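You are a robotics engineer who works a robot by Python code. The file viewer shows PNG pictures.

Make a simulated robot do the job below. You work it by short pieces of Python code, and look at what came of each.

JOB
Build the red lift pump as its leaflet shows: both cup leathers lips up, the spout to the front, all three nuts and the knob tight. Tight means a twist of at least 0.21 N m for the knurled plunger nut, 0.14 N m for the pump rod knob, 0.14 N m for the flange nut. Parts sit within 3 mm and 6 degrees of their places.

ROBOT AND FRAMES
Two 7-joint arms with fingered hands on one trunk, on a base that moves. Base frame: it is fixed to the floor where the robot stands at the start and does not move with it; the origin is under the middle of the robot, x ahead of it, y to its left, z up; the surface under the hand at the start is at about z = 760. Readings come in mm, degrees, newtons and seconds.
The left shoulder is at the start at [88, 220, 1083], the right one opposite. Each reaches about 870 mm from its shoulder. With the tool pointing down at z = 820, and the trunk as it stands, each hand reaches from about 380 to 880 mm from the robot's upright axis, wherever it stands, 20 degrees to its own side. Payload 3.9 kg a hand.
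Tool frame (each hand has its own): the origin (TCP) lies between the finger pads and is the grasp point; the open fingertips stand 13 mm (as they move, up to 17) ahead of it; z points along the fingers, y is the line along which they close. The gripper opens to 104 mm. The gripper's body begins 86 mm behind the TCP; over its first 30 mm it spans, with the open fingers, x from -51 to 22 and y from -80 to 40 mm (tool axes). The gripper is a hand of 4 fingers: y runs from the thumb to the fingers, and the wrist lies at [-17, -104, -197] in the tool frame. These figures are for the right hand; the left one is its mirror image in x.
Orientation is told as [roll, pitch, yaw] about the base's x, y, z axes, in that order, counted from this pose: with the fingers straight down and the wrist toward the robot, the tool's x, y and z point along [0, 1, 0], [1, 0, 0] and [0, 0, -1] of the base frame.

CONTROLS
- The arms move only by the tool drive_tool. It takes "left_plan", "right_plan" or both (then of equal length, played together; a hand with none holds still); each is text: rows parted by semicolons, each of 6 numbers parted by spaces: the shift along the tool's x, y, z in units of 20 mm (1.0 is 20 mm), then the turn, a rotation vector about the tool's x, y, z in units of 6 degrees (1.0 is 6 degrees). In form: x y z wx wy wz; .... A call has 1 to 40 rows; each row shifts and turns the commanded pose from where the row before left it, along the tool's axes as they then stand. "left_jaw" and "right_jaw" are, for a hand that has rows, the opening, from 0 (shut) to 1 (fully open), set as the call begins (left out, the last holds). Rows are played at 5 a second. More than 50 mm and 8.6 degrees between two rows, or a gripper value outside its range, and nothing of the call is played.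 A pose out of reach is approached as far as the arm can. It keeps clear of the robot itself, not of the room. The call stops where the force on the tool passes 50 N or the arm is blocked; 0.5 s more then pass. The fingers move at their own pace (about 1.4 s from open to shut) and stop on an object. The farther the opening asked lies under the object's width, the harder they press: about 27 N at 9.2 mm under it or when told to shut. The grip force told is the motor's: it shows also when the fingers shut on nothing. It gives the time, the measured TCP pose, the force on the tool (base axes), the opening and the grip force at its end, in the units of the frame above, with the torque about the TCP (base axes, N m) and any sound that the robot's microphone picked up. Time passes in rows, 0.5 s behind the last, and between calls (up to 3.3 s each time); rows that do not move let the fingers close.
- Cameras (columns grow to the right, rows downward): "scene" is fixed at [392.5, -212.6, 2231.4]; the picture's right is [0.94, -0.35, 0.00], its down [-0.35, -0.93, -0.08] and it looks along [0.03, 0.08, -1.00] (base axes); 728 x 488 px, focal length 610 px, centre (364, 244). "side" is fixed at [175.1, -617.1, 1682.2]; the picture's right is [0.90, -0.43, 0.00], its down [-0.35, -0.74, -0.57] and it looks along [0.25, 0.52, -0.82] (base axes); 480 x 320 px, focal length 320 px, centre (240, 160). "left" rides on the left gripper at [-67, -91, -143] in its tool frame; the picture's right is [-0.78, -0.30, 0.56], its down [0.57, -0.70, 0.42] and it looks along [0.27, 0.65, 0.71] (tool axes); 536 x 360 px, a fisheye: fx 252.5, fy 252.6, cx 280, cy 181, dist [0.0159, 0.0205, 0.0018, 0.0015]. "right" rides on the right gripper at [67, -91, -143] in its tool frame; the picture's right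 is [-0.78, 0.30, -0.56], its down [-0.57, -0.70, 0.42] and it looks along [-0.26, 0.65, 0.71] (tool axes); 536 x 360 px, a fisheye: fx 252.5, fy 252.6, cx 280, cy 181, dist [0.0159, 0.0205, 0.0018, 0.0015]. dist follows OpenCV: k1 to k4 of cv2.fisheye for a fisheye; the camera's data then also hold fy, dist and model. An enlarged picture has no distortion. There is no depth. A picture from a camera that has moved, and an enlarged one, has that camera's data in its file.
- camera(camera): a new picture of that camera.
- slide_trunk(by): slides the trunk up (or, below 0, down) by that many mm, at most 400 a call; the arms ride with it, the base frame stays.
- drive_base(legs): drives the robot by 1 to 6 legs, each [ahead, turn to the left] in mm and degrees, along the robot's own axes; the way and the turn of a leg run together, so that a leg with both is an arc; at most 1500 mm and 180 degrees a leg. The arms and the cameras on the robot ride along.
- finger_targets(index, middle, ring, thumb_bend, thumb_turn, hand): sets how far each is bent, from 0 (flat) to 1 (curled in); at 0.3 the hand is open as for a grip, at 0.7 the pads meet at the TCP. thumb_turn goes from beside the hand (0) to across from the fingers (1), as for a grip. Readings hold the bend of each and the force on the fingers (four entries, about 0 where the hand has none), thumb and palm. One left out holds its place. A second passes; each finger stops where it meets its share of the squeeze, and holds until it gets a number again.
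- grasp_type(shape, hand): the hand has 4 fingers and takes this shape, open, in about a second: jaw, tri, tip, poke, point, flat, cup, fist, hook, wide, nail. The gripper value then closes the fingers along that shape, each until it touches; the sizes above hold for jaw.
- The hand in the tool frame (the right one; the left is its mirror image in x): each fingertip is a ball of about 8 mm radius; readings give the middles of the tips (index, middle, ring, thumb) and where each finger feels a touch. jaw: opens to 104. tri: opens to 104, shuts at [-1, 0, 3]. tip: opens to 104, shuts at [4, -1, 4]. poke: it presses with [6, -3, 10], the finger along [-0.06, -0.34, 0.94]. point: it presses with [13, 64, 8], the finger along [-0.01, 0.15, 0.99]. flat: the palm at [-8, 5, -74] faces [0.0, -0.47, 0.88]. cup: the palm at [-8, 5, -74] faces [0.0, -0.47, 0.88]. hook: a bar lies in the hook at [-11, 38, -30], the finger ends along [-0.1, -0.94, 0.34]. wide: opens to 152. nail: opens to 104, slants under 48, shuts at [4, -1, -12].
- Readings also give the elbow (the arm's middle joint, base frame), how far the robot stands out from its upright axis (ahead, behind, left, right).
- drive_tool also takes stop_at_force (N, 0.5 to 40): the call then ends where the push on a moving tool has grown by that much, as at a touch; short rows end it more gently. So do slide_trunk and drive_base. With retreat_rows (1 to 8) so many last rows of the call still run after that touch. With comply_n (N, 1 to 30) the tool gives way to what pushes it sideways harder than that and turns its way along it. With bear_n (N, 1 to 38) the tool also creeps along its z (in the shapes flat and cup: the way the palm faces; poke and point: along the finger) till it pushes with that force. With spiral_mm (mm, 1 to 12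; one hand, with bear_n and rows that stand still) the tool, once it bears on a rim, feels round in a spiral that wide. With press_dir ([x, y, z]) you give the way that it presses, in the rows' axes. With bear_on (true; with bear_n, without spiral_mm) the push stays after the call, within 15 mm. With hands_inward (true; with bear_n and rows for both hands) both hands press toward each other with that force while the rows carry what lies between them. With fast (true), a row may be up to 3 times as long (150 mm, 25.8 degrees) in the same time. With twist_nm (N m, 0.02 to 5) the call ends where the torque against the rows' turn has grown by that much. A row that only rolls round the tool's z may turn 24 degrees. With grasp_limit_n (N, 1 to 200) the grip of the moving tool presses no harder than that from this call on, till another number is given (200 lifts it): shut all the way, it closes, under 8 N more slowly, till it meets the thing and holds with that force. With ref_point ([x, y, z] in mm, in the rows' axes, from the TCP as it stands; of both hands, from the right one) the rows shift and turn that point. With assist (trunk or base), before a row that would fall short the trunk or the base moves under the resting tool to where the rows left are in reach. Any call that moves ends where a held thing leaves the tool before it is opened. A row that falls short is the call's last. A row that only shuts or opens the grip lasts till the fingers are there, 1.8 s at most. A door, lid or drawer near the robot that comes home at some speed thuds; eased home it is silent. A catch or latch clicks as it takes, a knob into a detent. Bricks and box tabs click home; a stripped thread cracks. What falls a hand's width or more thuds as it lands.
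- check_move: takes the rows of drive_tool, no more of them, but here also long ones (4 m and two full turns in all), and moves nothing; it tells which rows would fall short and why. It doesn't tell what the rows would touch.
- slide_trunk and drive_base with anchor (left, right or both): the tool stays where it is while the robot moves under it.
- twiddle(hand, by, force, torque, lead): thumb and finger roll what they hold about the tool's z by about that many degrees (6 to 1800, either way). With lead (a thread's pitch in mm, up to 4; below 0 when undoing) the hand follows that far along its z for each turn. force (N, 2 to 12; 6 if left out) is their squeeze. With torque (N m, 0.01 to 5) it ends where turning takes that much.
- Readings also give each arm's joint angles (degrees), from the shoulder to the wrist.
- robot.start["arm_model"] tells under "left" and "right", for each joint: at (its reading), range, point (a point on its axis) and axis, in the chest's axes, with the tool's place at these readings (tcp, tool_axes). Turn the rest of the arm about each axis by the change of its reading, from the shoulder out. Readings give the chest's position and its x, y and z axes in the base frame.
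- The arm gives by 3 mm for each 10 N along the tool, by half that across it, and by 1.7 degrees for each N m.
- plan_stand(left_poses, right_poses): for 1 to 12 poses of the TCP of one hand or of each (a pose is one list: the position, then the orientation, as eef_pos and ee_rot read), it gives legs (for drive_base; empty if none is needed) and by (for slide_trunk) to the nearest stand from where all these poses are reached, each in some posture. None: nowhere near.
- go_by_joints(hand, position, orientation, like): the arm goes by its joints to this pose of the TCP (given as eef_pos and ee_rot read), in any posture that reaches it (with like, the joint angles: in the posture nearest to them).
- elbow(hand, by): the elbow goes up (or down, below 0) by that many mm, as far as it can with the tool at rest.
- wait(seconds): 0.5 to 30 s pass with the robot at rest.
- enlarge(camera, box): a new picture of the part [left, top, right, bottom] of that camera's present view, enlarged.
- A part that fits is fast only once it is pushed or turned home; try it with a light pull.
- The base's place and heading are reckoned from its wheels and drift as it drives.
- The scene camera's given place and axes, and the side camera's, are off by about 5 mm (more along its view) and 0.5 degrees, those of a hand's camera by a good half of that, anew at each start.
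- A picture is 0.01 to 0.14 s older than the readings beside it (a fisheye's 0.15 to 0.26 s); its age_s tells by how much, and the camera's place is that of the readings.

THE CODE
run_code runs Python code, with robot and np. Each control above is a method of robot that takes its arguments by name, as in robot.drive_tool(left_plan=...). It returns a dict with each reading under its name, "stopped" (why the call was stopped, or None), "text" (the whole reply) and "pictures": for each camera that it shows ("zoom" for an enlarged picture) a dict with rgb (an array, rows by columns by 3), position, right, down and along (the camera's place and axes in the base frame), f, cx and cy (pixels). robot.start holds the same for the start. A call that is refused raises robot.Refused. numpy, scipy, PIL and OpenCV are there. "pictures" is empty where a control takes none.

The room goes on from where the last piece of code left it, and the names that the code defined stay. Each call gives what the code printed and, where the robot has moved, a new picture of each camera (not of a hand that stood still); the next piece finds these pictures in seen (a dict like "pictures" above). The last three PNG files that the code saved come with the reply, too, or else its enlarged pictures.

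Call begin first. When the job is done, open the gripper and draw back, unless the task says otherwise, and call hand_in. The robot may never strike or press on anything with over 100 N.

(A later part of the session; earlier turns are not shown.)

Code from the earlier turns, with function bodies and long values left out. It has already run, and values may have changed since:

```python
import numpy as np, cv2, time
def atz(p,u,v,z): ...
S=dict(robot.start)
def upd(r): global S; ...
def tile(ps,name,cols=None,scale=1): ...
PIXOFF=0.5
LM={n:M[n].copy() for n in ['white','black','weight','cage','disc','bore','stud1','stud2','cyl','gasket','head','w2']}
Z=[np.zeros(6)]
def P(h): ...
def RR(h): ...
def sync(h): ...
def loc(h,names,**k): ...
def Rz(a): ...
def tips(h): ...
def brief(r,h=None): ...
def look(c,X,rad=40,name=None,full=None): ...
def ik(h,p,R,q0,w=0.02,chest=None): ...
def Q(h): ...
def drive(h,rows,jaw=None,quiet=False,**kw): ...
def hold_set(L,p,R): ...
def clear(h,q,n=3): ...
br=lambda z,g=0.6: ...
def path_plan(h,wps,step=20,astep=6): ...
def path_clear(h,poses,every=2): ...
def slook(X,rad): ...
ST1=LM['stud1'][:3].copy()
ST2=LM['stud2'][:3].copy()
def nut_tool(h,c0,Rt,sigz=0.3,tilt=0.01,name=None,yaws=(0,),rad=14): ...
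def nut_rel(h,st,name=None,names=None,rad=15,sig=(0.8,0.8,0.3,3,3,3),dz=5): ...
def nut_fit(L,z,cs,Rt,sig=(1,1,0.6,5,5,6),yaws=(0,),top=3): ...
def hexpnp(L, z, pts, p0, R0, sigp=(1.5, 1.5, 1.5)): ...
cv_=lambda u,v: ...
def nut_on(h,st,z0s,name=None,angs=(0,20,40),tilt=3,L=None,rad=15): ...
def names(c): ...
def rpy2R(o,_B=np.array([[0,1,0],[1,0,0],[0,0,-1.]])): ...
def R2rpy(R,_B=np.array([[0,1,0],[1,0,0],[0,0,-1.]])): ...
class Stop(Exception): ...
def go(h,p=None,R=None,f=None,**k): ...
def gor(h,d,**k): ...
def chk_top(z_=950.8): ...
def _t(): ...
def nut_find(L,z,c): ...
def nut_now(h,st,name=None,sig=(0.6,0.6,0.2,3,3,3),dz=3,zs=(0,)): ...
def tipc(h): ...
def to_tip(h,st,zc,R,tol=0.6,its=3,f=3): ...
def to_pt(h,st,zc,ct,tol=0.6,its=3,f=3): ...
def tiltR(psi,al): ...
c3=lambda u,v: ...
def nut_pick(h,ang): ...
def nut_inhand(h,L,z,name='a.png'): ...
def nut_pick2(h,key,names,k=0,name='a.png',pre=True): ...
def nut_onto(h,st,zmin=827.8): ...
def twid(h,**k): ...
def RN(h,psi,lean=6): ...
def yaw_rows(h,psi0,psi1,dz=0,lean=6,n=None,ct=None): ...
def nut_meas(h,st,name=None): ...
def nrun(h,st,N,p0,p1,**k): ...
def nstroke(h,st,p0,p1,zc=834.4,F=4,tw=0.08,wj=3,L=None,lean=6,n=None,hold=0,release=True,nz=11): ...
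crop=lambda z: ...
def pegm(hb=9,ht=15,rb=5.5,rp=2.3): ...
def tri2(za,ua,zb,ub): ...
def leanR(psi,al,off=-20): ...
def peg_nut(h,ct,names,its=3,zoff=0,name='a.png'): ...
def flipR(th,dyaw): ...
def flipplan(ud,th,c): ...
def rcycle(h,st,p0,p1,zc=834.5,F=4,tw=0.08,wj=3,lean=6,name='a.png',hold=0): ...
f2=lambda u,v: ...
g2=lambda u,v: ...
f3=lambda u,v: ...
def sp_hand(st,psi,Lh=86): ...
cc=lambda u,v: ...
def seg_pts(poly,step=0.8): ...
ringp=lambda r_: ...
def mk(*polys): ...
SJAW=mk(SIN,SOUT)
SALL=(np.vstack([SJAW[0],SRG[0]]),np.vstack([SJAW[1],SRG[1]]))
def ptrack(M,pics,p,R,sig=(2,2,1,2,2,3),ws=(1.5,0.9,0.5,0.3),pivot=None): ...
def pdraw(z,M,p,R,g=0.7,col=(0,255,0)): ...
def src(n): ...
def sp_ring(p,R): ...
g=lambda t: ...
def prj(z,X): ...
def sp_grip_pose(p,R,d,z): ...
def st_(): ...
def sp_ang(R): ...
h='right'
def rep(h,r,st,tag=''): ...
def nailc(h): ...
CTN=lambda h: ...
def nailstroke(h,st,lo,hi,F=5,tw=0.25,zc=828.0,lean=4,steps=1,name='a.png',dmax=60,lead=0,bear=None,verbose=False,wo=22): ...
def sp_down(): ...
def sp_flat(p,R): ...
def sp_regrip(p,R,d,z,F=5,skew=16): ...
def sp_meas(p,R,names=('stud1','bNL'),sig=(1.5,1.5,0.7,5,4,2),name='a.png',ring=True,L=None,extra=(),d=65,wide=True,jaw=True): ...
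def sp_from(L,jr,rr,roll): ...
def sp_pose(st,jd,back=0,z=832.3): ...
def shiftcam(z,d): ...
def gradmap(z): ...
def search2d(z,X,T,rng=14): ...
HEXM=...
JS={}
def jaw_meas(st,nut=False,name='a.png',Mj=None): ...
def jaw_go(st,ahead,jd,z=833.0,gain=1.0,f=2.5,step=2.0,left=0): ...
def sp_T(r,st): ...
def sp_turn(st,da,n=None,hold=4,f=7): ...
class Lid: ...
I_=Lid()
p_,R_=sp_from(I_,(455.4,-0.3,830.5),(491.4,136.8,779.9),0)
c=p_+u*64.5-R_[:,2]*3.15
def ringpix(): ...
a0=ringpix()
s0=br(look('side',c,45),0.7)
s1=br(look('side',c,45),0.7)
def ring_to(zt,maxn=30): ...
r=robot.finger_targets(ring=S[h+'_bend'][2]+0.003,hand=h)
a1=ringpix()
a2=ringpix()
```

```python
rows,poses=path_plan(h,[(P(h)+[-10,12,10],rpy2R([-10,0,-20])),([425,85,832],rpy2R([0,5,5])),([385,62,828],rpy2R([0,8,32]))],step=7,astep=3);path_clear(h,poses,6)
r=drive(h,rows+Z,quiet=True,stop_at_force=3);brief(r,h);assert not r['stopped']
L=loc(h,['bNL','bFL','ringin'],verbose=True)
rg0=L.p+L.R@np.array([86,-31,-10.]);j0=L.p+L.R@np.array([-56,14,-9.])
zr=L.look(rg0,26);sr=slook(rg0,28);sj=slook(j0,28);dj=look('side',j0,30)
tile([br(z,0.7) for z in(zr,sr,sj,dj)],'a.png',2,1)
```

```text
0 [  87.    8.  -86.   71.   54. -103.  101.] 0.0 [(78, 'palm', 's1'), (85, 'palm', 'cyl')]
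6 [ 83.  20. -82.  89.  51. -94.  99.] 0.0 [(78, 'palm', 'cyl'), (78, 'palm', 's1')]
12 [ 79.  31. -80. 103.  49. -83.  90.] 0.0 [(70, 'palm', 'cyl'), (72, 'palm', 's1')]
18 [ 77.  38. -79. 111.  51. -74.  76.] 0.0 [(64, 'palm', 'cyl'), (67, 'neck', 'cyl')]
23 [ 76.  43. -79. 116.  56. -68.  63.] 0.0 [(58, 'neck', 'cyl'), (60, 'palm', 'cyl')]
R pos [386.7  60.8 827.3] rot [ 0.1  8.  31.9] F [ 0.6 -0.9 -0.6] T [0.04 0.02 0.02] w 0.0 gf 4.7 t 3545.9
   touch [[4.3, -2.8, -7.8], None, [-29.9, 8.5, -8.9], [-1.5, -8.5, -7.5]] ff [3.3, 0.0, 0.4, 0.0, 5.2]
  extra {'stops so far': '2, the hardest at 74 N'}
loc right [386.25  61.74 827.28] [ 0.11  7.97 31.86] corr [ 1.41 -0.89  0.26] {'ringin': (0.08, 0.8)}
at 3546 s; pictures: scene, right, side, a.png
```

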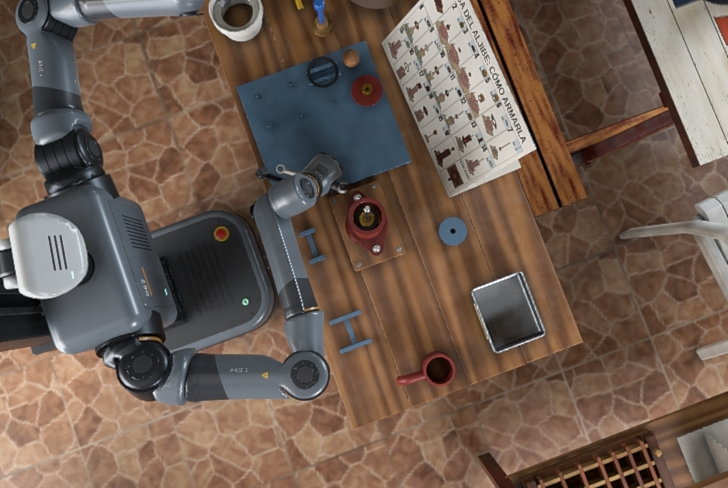

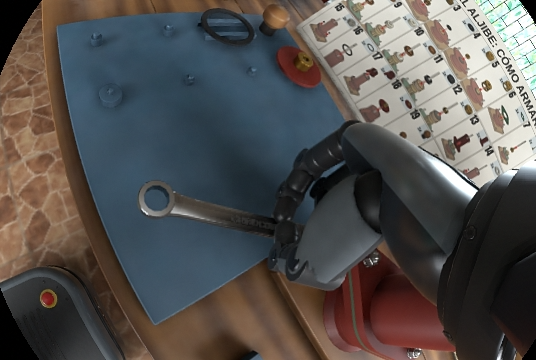

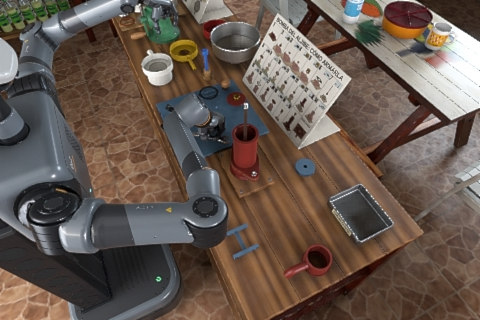

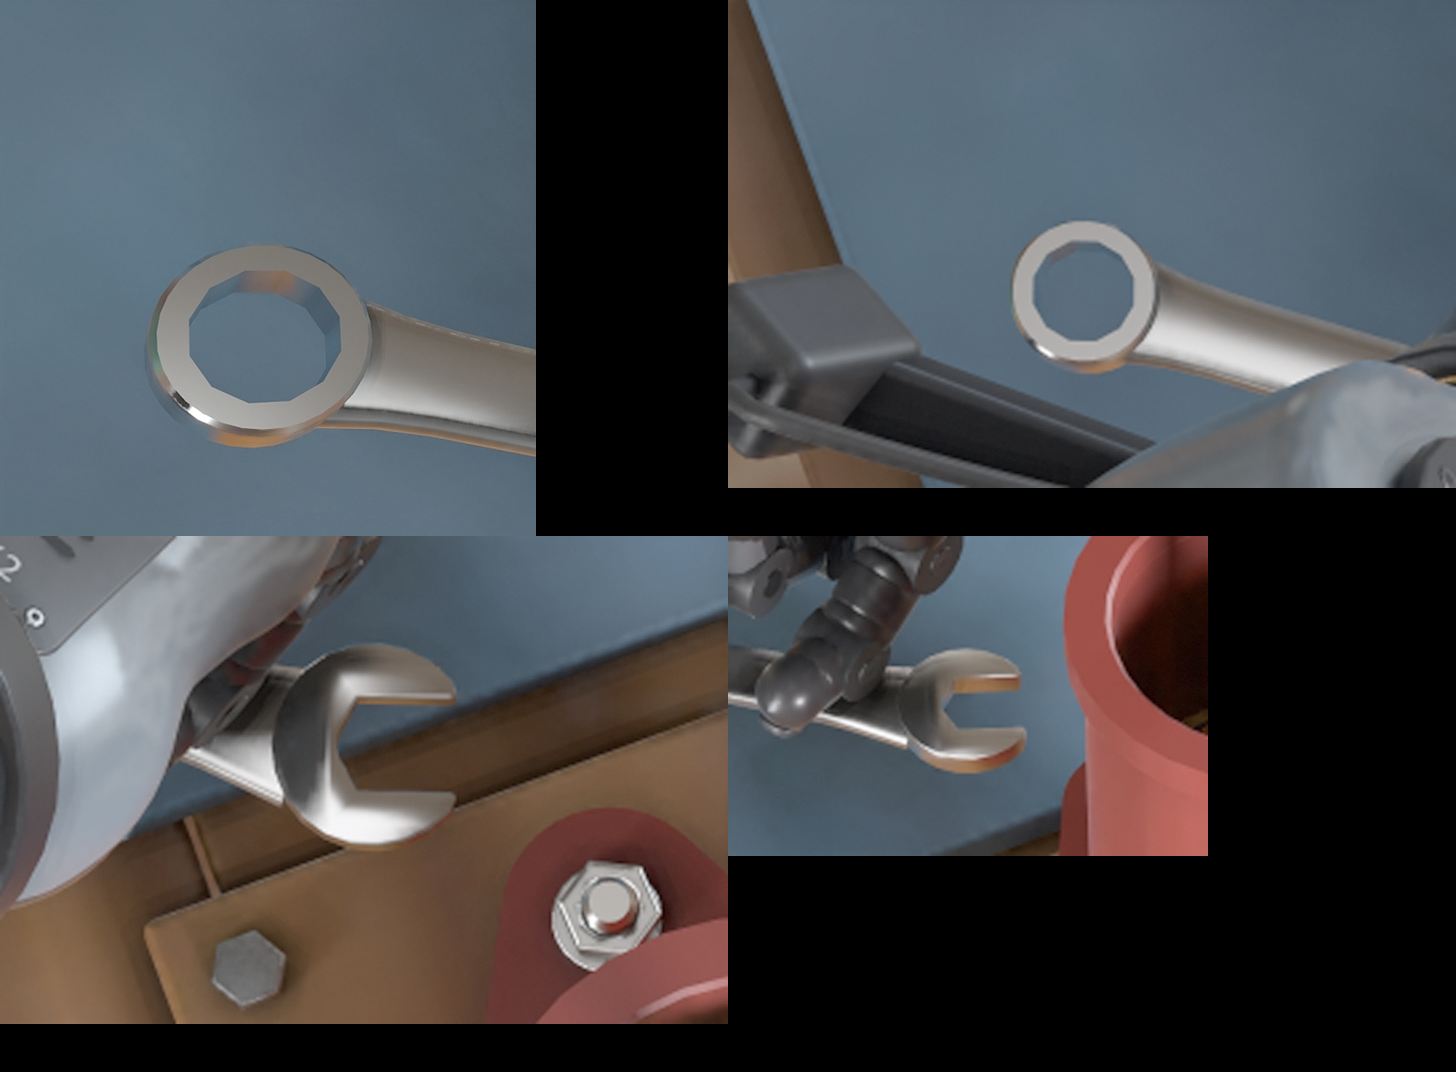

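```python
rg=tri2(zr,(264,335),sr,(356,291));print(rg,L.R.T@(rg-L.p))
jw=atz(sj,388,209,(L.p+L.R@np.array([-56,17,-10.])) [2]);print(jw,np.linalg.norm(rg-jw),L.R.T@(jw-L.p))
p_,R_=sp_from(I_,jw,rg,0)
p_,R_,n_=ptrack(SALL,[zr,sr,sj],p_,R_,sig=(1,1,0.3,5,1,1),ws=(1.5,0.9,0.6,0.35));print(p_,sp_ang(R_),n_,L.R.T@(p_-L.p),L.R.T@(sp_ring(p_,R_)-L.p))
b1,ppm=search2d(dj,p_+SJAW[0]@R_.T,SJAW[1]@R_.T,rng=7);print('side',b1)
zb=look('side',LM['bNL'][:3],28);th=np.linspace(0,2*np.pi,40)
imb=cv2.resize(np.asarray(br(zb,0.7)['rgb']).astype(np.uint8),None,fx=1.5,fy=1.5)
for u_ in (prj(zb,LM['bNL'][:3]+np.c_[5.3*np.cos(th),5.3*np.sin(th),0*th])+PIXOFF+np.array(b1[1:])*ppm)*1.5: cv2.circle(imb,(int(u_[0]),int(u_[1])),1,(0,255,0),-1)
res=[ptrack(HEXM,[sj],np.r_[ST1[:2],831.0],Rz(a_),sig=(0.4,0.4,0.05,0.1,0.1,8),ws=(0.7,0.45,0.3)) for a_ in(55,62,69)]
print([(round(np.degrees(np.arctan2(t[1][1,0],t[1][0,0]))%60,1),t[2]) for t in res]);pn,Rn_,_=max(res,key=lambda x:x[2])
tile([pdraw(zr,SALL,p_,R_),pdraw(dict(sj,rgb=pdraw(sj,SALL,p_,R_)),HEXM,pn,Rn_,g=0,col=(255,255,0)),imb],'a.png',3,0.8)
```

```text
[311.08 111.17 844.62] [ 81.68 -39.79 -11.79]
[433.14  22.91 834.72] 150.95325825747747 [-57.72  18.12 -10.16]
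[432.64  23.33 834.73] [ -1.6   3.9 -21.9] 284 [-57.1   17.91 -10.14] [ 81.51 -40.31 -13.85]
side (np.float64(0.8550632025506077), np.float64(-2.5), np.float64(4.5))
[(np.float64(2.0), 47), (np.float64(3.1), 48), (np.float64(4.4), 46)]
at 3546 s; pictures: a.png
```

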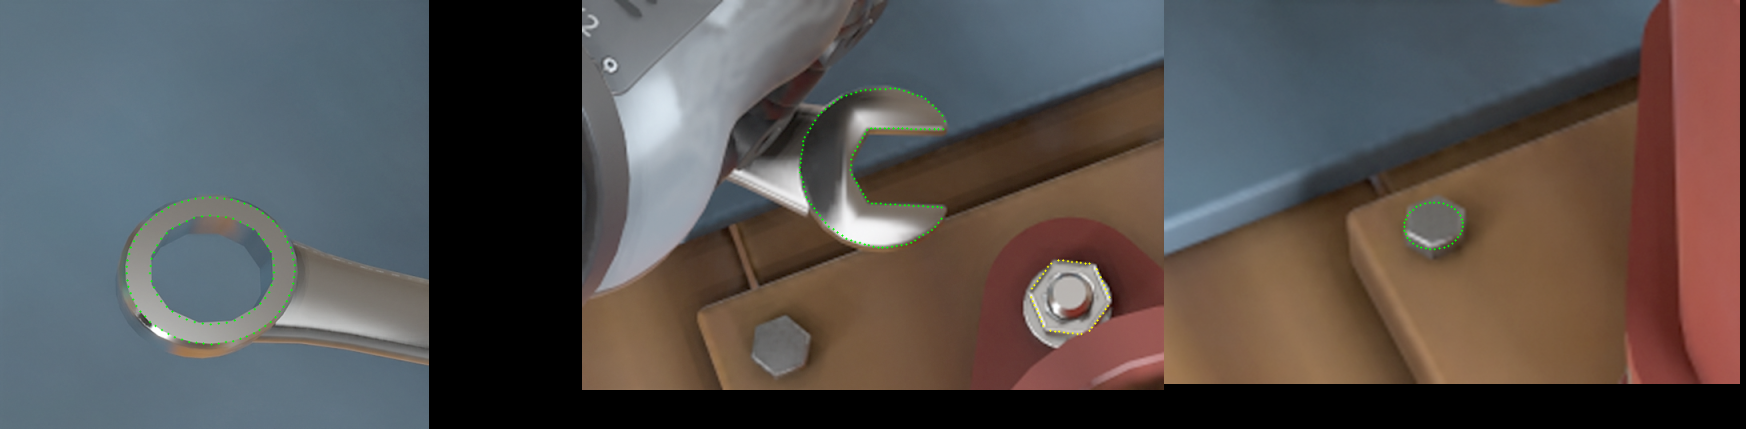

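```python
p_,R_=sp_from(L,(-57.1,17.9,-8.6),(81.6,-40.0,-12.8),-1.6);hold_set(L,p_,R_);print(sp_ang(R_))
JS.update(d=np.zeros(3),da=0,a=2.0)
for st,jds,q0 in((ST1,(-28,-50,-70,-90),Q(h)),(ST2,(85,73,60,50),np.array([53,44,-38,65,-89,108,70.]))):
    for jd in jds:
        ph,Rh=sp_pose(st,jd);q0,e=ik(h,ph,Rh,q0);print(jd,ph,R2rpy(Rh),q0,round(e,2),clear(h,q0,1)[:2])
ph,Rh=sp_pose(ST1,-28.5,back=25,z=834.5)
go(h,ph,Rh,step=4,astep=2,hold=1,f=3)
ims=[jaw_meas(ST1,nut=True,name=None)]
def sp_insert(st,jd,z=832.6,ims=None):
    for ah in(18,14.5,11.5,8,4,1.0):
        r=jaw_go(st,ah,jd,z=z,step=1.5 if ah<14 else 2);im=jaw_meas(st,name=None)
        if ims is not None: ims.append(im)
        if r['stopped'] or (ah<12 and JS['e'][0]>ah+2): break
    sync(h);return JS['e'][0]<3
ok=sp_insert(ST1,-28.5,ims=ims);print(ok,S[h+'_touch'])
tile([ims[0]]+ims[-3:],'a.png',2,0.8)
```

```text
[ -1.6   4.1 -22.1]
-28 [413.45  32.39 821.98] [-4.33  7.88 25.39] [ 77.87  44.11 -81.26 113.18  54.16 -69.89  65.37] 0.0 [(30, 'palm', 'cyl')]
-50 [432.41  44.94 821.98] [-4.33  7.88  3.39] [ 79.59  36.03 -81.13 105.35  53.57 -81.32  84.83] 0.0 [(35, 'palm', 'cyl')]
-70 [452.61  49.41 821.98] [ -4.33   7.88 -16.61] [ 80.94  28.88 -80.26  95.69  55.98 -90.5   99.52] 0.0 [(33, 'palm', 'cyl')]
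-90 [473.12  46.71 821.98] [ -4.33   7.88 -36.61] [ 81.96  22.22 -78.77  84.15  59.47 -98.21 112.32] 0.0 [(27, 'palm', 'cyl')]
85 [ 432.17 -192.92  821.98] [ -4.33   7.88 138.39] [ 51.95  46.08 -36.31  66.61 -88.9  106.25  65.18] 0.0 [(25, 'palm', 'cyl')]
73 [ 421.23 -186.98  821.98] [ -4.33   7.88 126.39] [ 47.41  48.11 -33.24  73.41 -88.15 100.95  78.37] 0.0 [(19, 'palm', 'cyl')]
60 [ 411.05 -178.13  821.98] [ -4.33   7.88 113.39] [ 42.98  49.91 -30.45  80.45 -88.77  94.85  92.58] 0.0 [(12, 'palm', 'cyl')]
50 [ 404.73 -169.89  821.98] [ -4.33   7.88 103.39] [ 40.11  51.01 -28.79  85.5  -90.33  90.2  103.66] 0.0 [(6, 'palm', 'cyl')]
R pos [391.3  44.9 825.3] rot [-4.5  8.2 25. ] F [-0.4  0.4 -0.1] T [-0.02 -0.01 -0.03] w 0.0 gf 4.5 t 3548.1
   touch [[4.8, -2.6, -8.3], None, [-30.7, 8.9, -9.3], [-1.4, -7.9, -7.2]] ff [3.4, 0.1, 0.4, 0.0, 5.2]
  extra {'stops so far': '2, the hardest at 74 N'}
nut [-0.03  0.21 -5.79] [(np.float64(3.2), 48), (np.float64(4.8), 47), (np.float64(1.7), 48)]
jaw [433.36   2.55 834.86] dir -28.4 inl 129 stud ahead 25.23 left -0.74 slip [0.2 0.6 0. ] 0.0
   F [-0.2, 0.17, -1.15] ff [3.4 0.3 5.2] z 822.0 
jaw [439.16  -1.86 832.55] dir -28.4 inl 128 stud ahead 18.03 left 0.38 slip [ 0.6  0.2 -0. ] 0.0
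   F [-0.16, 0.14, -0.75] ff [3.6 0.4 5.2] z 822.4 
jaw [442.93  -3.4  832.66] dir -28.8 inl 128 stud ahead 13.98 left 0.03 slip [ 0.8  0.4 -0. ] -0.3
   F [0.48, -0.27, -1.24] ff [3.6 0.3 5.2] z 823.0 
jaw [444.8   -4.54 832.84] dir -28.7 inl 126 stud ahead 11.79 left 0.12 slip [ 0.6  0.7 -0. ] -0.4
   F [0.35, 0.41, -0.52] ff [3.7 0.4 5. ] z 821.5 
jaw [447.74  -6.24 832.39] dir -28.2 inl 116 stud ahead 8.40 left 0.13 slip [ 0.2  0.5 -0. ] 0.0
   F [-0.15, -0.49, -0.44] ff [3.6 0.4 5.2] z 822.9 
jaw [451.19  -7.74 832.81] dir -28.8 inl 114 stud ahead 4.65 left -0.13 slip [ 0.2  0.6 -0. ] -0.3
   F [-0.44, 1.09, -0.73] ff [3.8 0.6 5.4] z 822.2 
jaw [454.14  -9.46 832.6 ] dir -28.9 inl 105 stud ahead 1.24 left -0.04 slip [ 0.3  0.5 -0. ] -0.6
True [[3.8, -1.9, -7.8], None, [-30.1, 8.1, -8.6], [0.3, -8.0, -7.8]]
at 3559 s; pictures: scene, right, side, a.png
```

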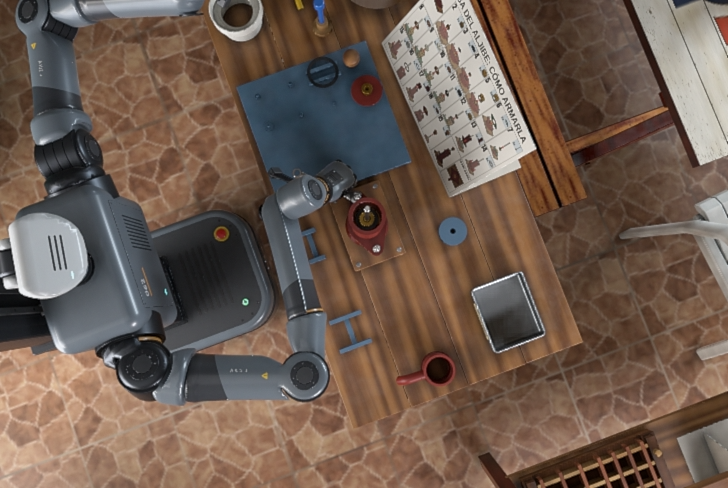

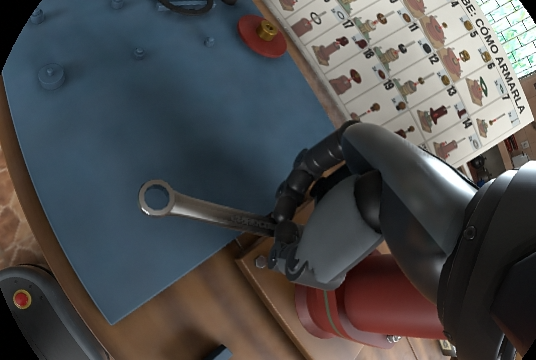

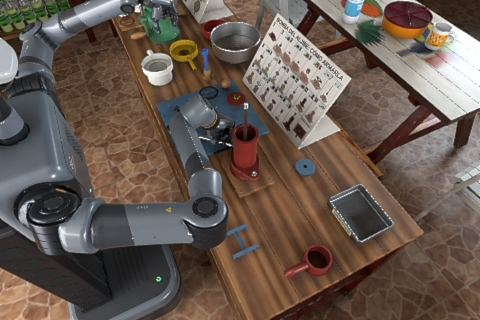

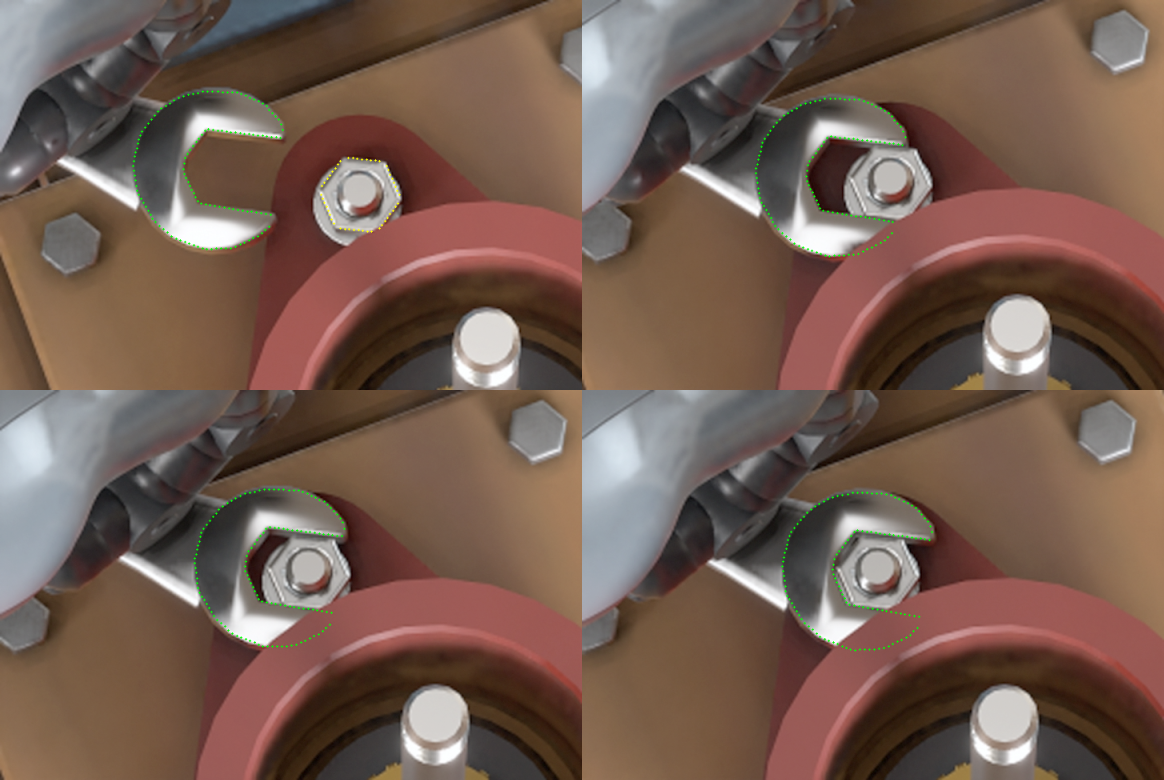

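```python
def sp_stroke(st,nmax,da=-3,Tmax=0.11):
    for i in range(nmax):
        r,T,T2=sp_turn(st,da,n=3,hold=3)
        Ft=RR(h).T@np.array(r.get(h+'_mean force',r[h+'_contact_force']))
        if r['stopped'] or T>Tmax or r[h+'_finger forces'][2]>3.5: break
        if Ft[0]>1.8: gor(h,RR(h)@np.array([0.8,-0.3,0]),step=1.5,hold=1)
    print(S[h+'_touch'],tips(h)[2]);return T
T=sp_stroke(ST1,21)
im=jaw_meas(ST1)
```

```text
yaw 22.5 T 0.080 (Tz -0.020) Ftool [ 0.3 -2.  -0.5] ff [3.  2.8 7.8] dF*L 0.298  []
yaw 19.2 T 0.208 (Tz -0.010) Ftool [ 1.1 -4.3  0. ] ff [3.2 2.4 9.8] dF*L 0.409  []
[[2.1, -2.3, -6.2], None, [-29.6, 9.0, -8.3], [-1.1, -10.7, -6.2]] [-29.6  -7.8 -14.2]
jaw [454.21  -9.56 832.99] dir -34.0 inl 106 stud ahead 1.12 left 0.11 slip [ 1.1  0.1 -0. ] 0.1
at 3562 s; pictures: scene, right, side, a.png
```

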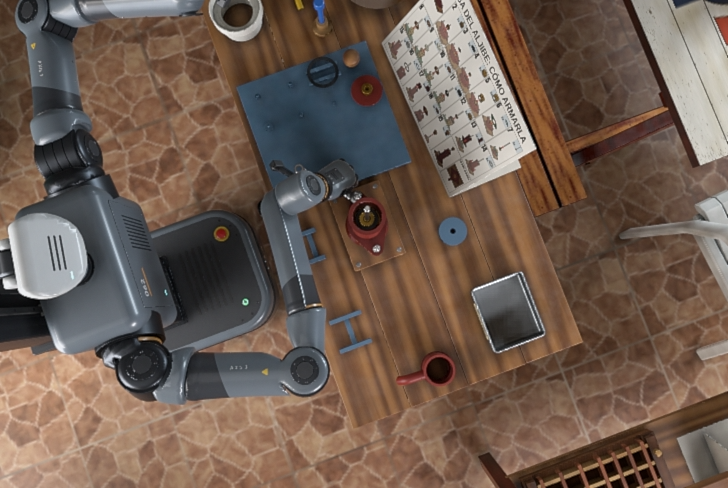

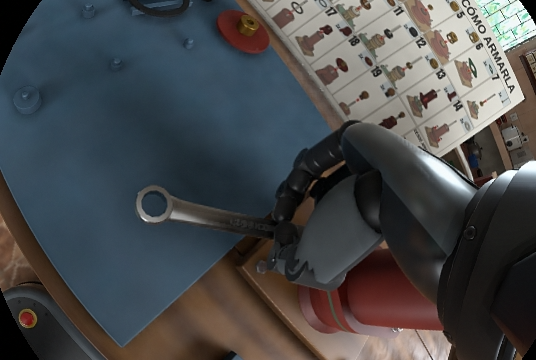

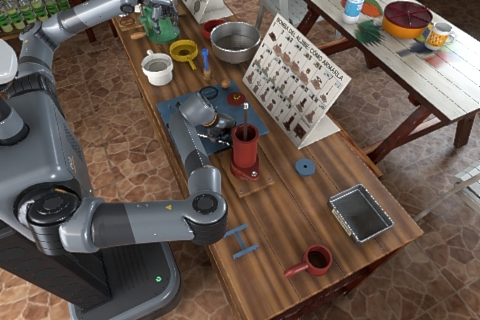

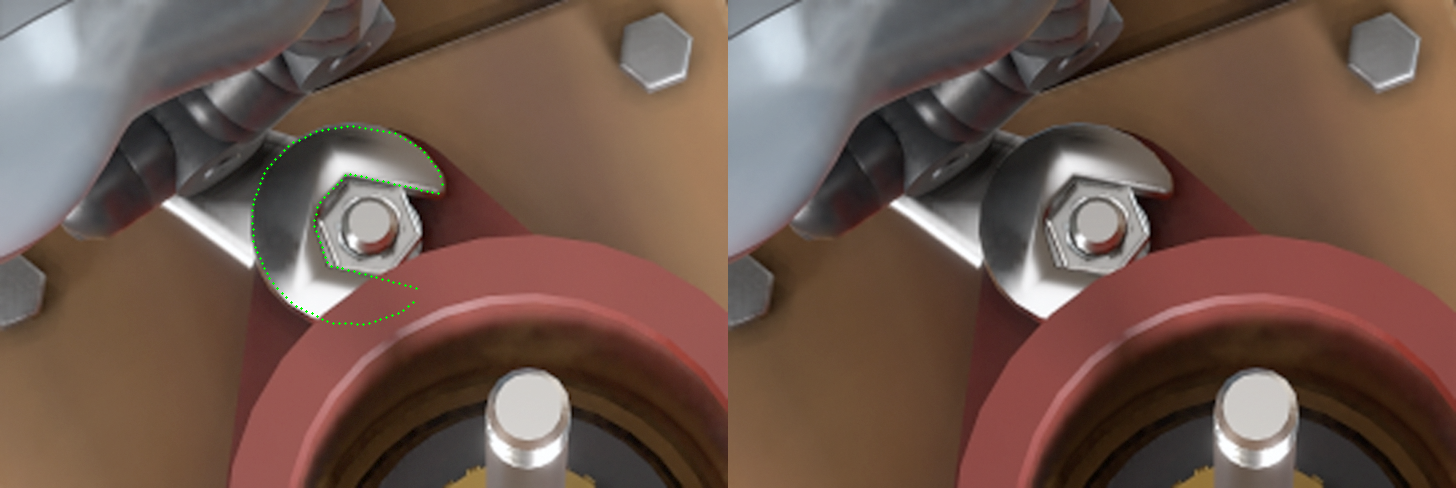

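```python
def sp_avg(st,n=4):
    Ts=[];Fs=[]
    for i in range(n):
        r=robot.wait(seconds=0.5);upd(r);T,Tz,F=sp_T(r,st);Ts.append(T);Fs.append(RR(h).T@F)
    print('   avg T %.3f'%np.mean(Ts),np.round(Ts,2),np.round(np.mean(Fs,0),2),np.array(r[h+'_finger forces'])[[0,2,4]]);return np.mean(Ts)
T=sp_avg(ST1)
for i in range(5):
    if T>0.235: break
    r,T1,T2=sp_turn(ST1,-1.0,n=2,hold=3,f=8);T=max(sp_avg(ST1,3),0.5*(T1+T))
    if r['stopped']: break
print(S[h+'_touch'],tips(h)[2]);im=jaw_meas(ST1)
```

```text
avg T 0.108 [0.13 0.14 0.09 0.06] [ 1.28 -3.04  0.09] [2.9 2.2 9.2]
yaw 18.1 T 0.184 (Tz 0.030) Ftool [ 0.3 -2.9 -0.5] ff [2.8 3.3 9.7] dF*L 0.428  []
   avg T 0.092 [0.09 0.13 0.06] [-0.2  -1.83 -0.32] [2.6 2.9 9.8]
yaw 17.5 T 0.162 (Tz -0.030) Ftool [-0.6 -3.1  0.4] ff [ 2.6  2.5 10.1] dF*L 0.465  []
   avg T 0.118 [0.17 0.13 0.05] [-0.14 -2.31  0.05] [ 2.7  2.1 10.2]
yaw 16.3 T 0.060 (Tz -0.020) Ftool [-0.4 -1.2  0.3] ff [ 1.   2.  10.2] dF*L 0.570  []
   avg T 0.059 [0.07 0.09 0.02] [-0.43 -0.75  0.18] [1.1 2.2 9.9]
yaw 15.3 T 0.061 (Tz 0.000) Ftool [-1.1 -0.7  0. ] ff [ 1.2  2.3 10. ] dF*L 0.546  []
   avg T 0.046 [0.03 0.06 0.05] [-0.66 -0.38  0.16] [ 1.3  2.4 10. ]
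yaw 14.5 T 0.055 (Tz 0.000) Ftool [-1.7 -0.2  1.2] ff [ 1.2  1.7 12.1] dF*L 0.676  []
   avg T 0.060 [0.06 0.05 0.06] [-0.67 -0.38  0.56] [ 1.   1.8 11.9]
[[2.1, -2.4, -5.2], None, [-31.0, 9.6, -8.3], [-1.7, -11.1, -5.1]] [-28.3  -6.9 -14.1]
jaw [454.11  -9.51 833.5 ] dir -39.4 inl 106 stud ahead 1.22 left 0.23 slip [ 0.3  0.4 -0. ] -0.4
at 3579 s; pictures: scene, right, side, a.png
```

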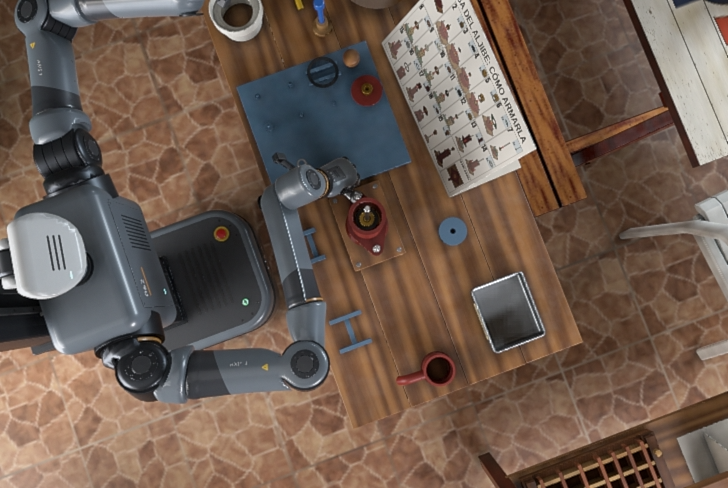

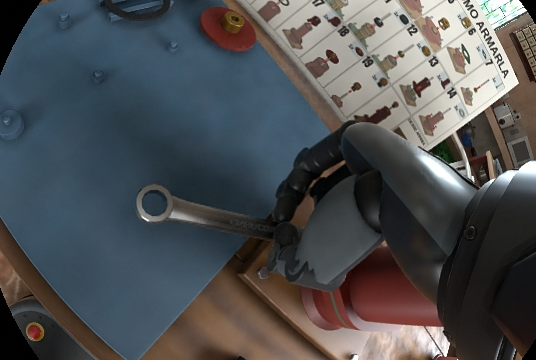

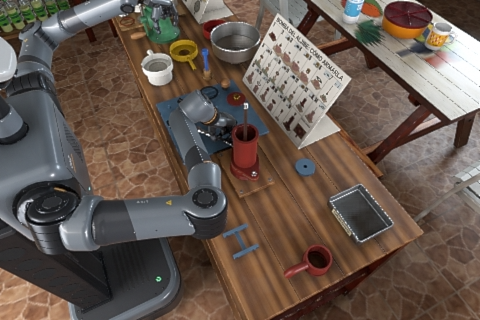

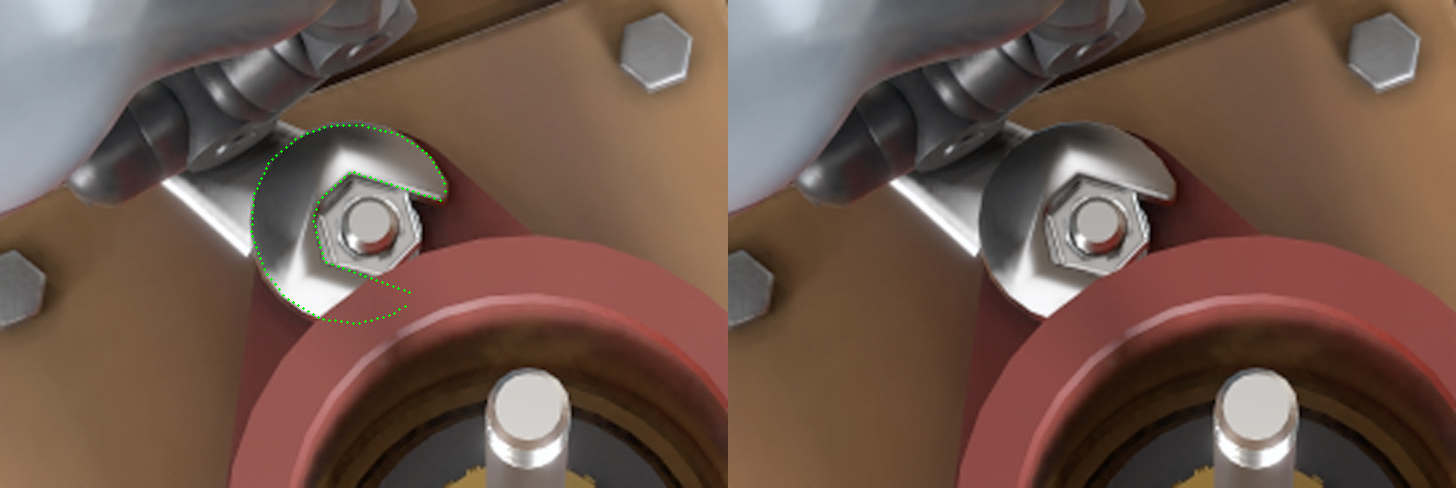

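```python
gor(h,(0,0,1.1),step=1.2,hold=2);print(tips(h).tolist())
T=sp_stroke(ST1,8,da=-2.5,Tmax=0.12)
im=jaw_meas(ST1,name=None);z=slook(ST1+[0,0,-5],14)
tile([im,br(z,0.8),br(look('right',P(h)+RR(h)@np.array([4,-4,-7.]),25),0.7)],'a.png',3,0.8)
```

```text
R pos [421.5  39.1 824.4] rot [-4.5  8.  14.5] F [-0.06 -0.97 -1.41] T [ 0.06 -0.01 -0.05] w 1.4 gf 7.3 t 3579.5
   touch [[2.2, -1.5, -5.4], None, [-30.4, 9.7, -7.8], [-1.9, -10.9, -5.9]] ff [1.2, 0.1, 0.7, 0.1, 13.0]
  extra {'stops so far': '2, the hardest at 74 N'}
[[6.4, 3.2, -12.1], [-11.4, -1.9, -55.0], [-28.3, -6.9, -14.1], [1.0, -11.7, -13.3]]
yaw 11.7 T 0.035 (Tz -0.030) Ftool [-1.8 -0.5  0.3] ff [ 1.2  2.3 11.3] dF*L 0.626  []
yaw 9.5 T 0.072 (Tz -0.010) Ftool [-1.2 -0.9  1.1] ff [ 1.2  0.8 14.1] dF*L 0.800  []
yaw 6.8 T 0.128 (Tz 0.020) Ftool [-1.7 -1.3  0.4] ff [ 1.3  2.3 12.2] dF*L 0.676  []
[[2.0, -1.6, -5.0], None, [-29.8, 9.6, -7.3], [-2.3, -10.3, -4.9]] [-29.3  -6.2 -12.9]
jaw [454.1   -9.37 833.95] dir -47.2 inl 108 stud ahead 1.29 left 0.31 slip [ 0.3  0.5 -0. ] -0.7
at 3584 s; pictures: scene, right, side, a.png
```

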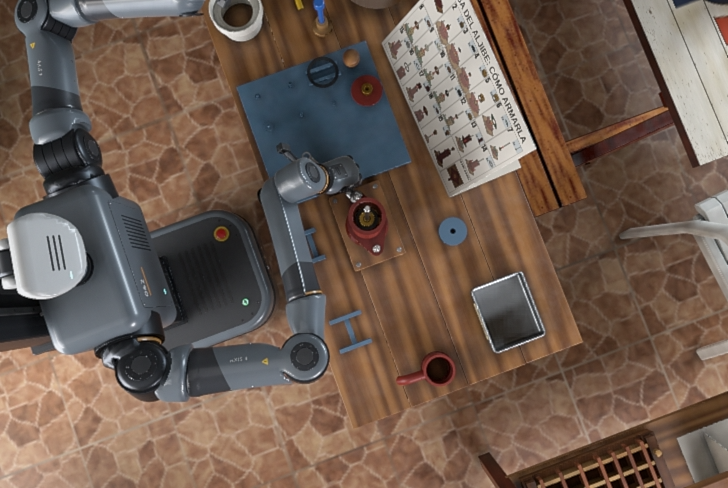

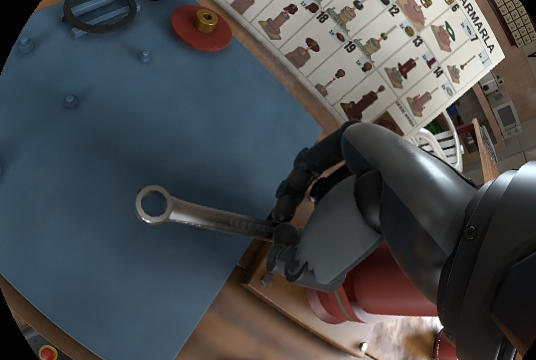

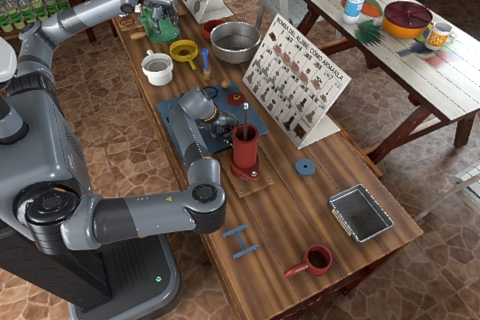

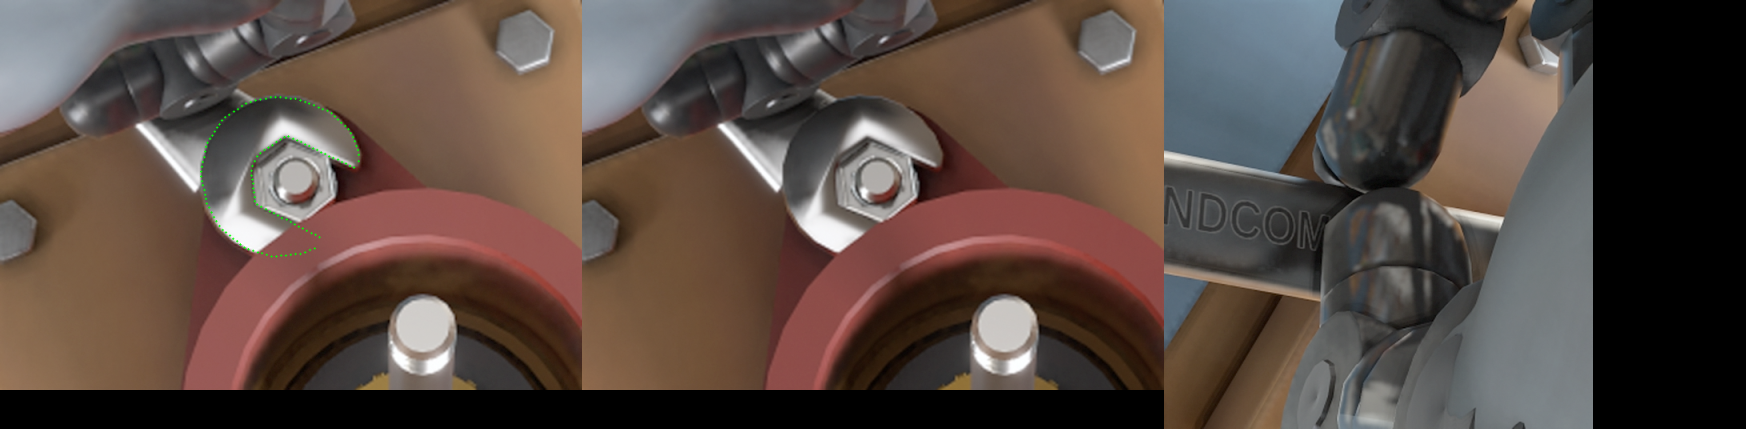

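```python
def nut_ang(st,a0):
    z=slook(st+[0,0,-5],14);res=[ptrack(HEXM,[z],np.r_[st[:2],831.0],Rz(a0+d_),sig=(0.3,0.3,0.05,0.1,0.1,8),ws=(0.6,0.4,0.3)) for d_ in(0,6,-6)]
    return [(round(np.degrees(np.arctan2(t[1][1,0],t[1][0,0]))%60,1),t[2]) for t in res],z
ims=[]
for i in range(5):
    r,T,T2=sp_turn(ST1,-1.5,n=2,hold=3,f=8)
    ims.append(br(slook(ST1+[0,0,-5],16),0.8))
    if r['stopped'] or T>0.25 or r[h+'_finger forces'][0]<0.4: break
print(S[h+'_touch'],tips(h)[2]);im=jaw_meas(ST1,name=None)
tile([np.asarray(z['rgb'])[60:430,180:550].astype(np.uint8) for z in ims]+[br(look('right',P(h)+RR(h)@np.array([4,-4,-7.]),25),0.7)],'a.png',3,0.9)
```

```text
yaw 5.5 T 0.121 (Tz 0.040) Ftool [-2.7 -0.4 -0.1] ff [ 1.1  3.  11.9] dF*L 0.670  []
yaw 3.9 T 0.118 (Tz 0.020) Ftool [-1.8 -1.   0.7] ff [ 1.   0.9 13.7] dF*L 0.787  []
yaw 2.4 T 0.055 (Tz 0.000) Ftool [-1.2 -0.5  0.6] ff [ 0.9  1.7 10.9] dF*L 0.620  []
yaw 0.7 T 0.140 (Tz 0.000) Ftool [-0.9 -2.   0.5] ff [ 0.5  1.4 10.6] dF*L 0.626  []
yaw -0.5 T 0.106 (Tz 0.050) Ftool [-1.1 -0.6 -0.1] ff [ 0.6  2.1 10.6] dF*L 0.620  []
[[2.2, -3.2, -6.9], None, [-29.8, 11.0, -6.8], [-2.9, -12.5, -4.0]] [-29.   -6.2 -13.1]
jaw [454.17  -9.28 833.69] dir -53.1 inl 113 stud ahead 1.28 left 0.33 slip [0.3 0.1 0. ] 0.9
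at 3593 s; pictures: scene, right, side, a.png
```

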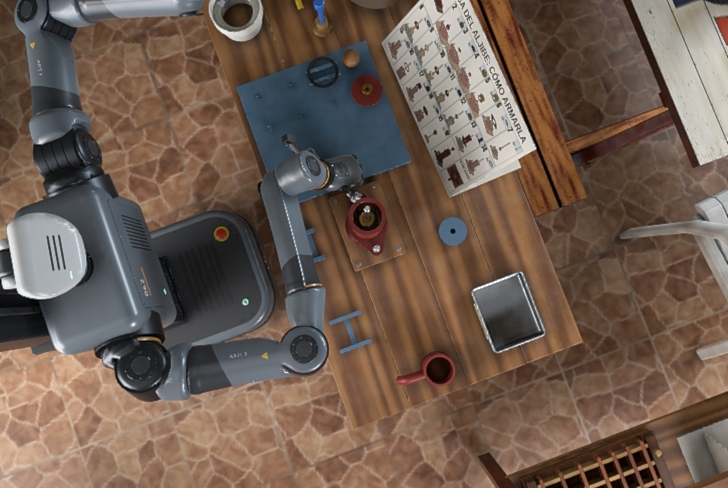

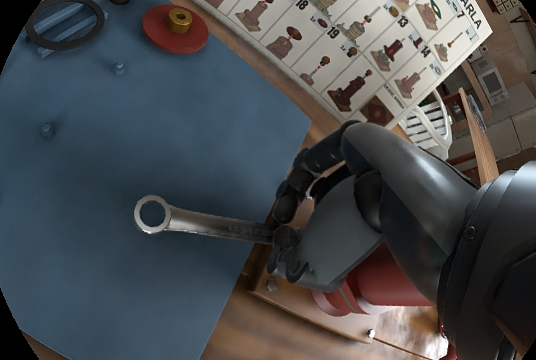

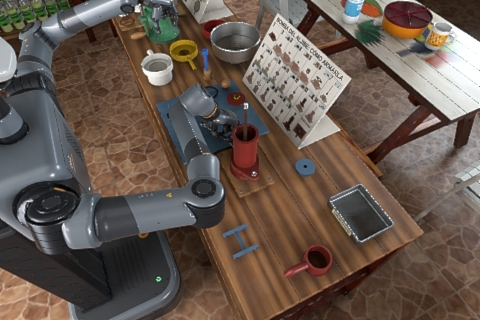

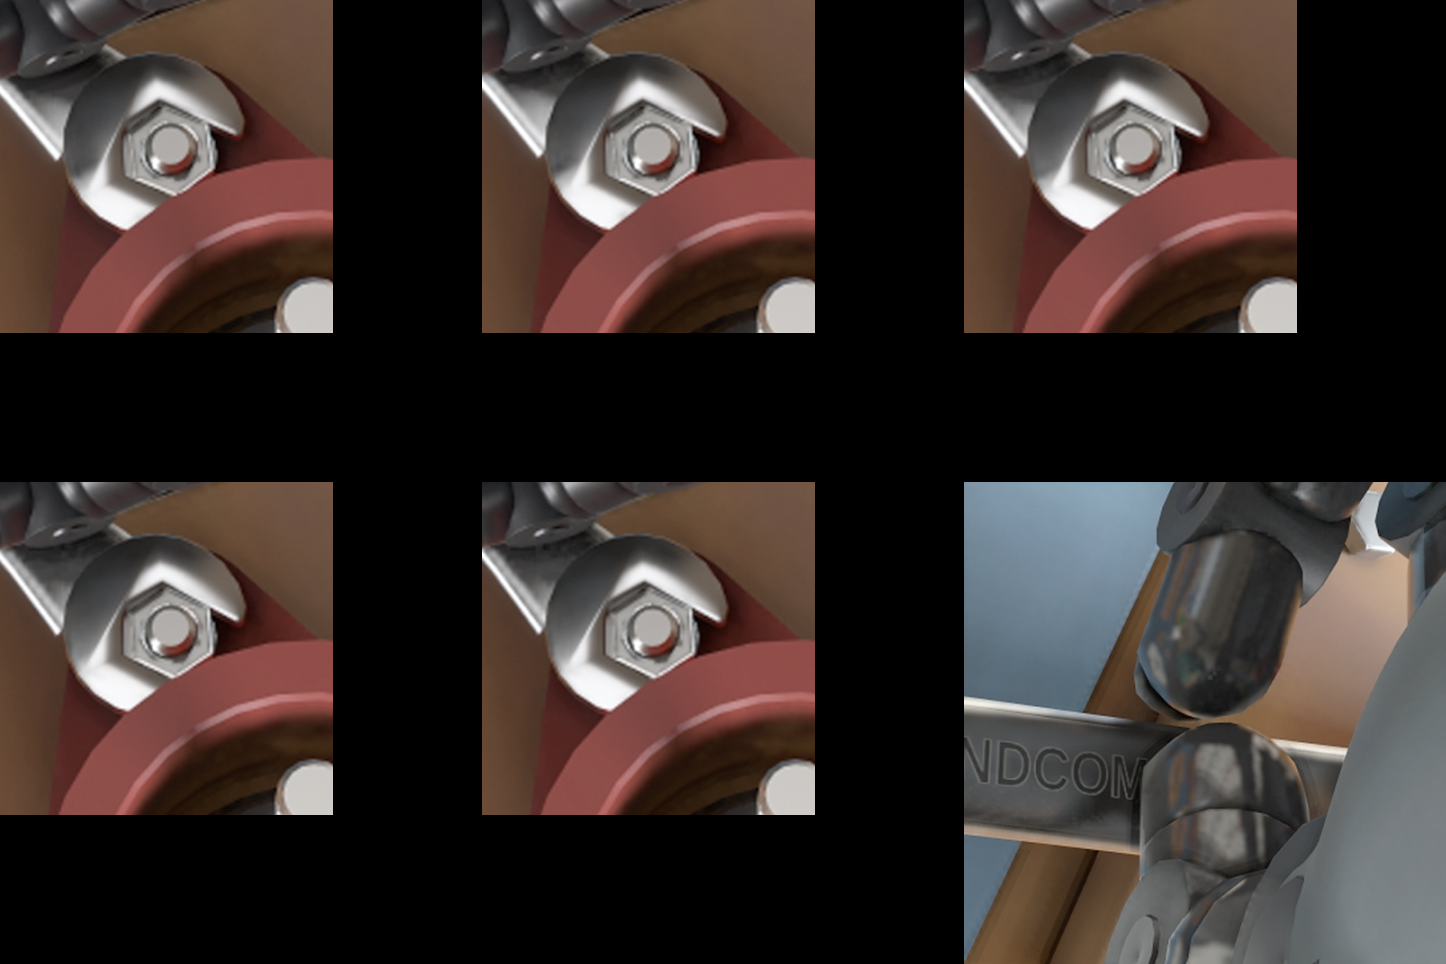

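```python
print(tips(h)[[0,3]].tolist(),S[h+'_bend'])
r=drive(h,Z*5,grasp_limit_n=10);print(tips(h)[[0,2,3]].tolist(),S[h+'_bend'],sp_T(r,ST1)[0])
tile([br(look('right',P(h)+RR(h)@np.array([4,-4,-7.]),25),0.7),br(look('side',P(h)+RR(h)@np.array([-10,-4,-7.]),40),0.7)],'a.png',2,1)
```

```text
[[7.2, 1.4, -12.4], [-0.3, -12.4, -12.3]] [0.77, 0.99, 0.77, 0.5, 1.0]
R pos [435.4  47.2 822.7] rot [-4.4  7.6 -0.5] F [-0.47 -1.08  0.15] T [-0.05 -0.02  0.02] w 2.4 gf 6.9 t 3594.3
   touch [[1.5, -3.0, -5.9], None, [-29.8, 10.6, -6.7], [-2.8, -13.2, -3.9]] ff [0.9, 0.0, 2.1, 0.0, 10.4]
  extra {'stops so far': '2, the hardest at 74 N'}
[[7.2, 1.4, -12.4], [-29.0, -6.2, -13.1], [-0.3, -12.4, -12.3]] [0.77, 0.99, 0.77, 0.5, 1.0] 0.06831379394753191
at 3595 s; pictures: scene, side, a.png
```

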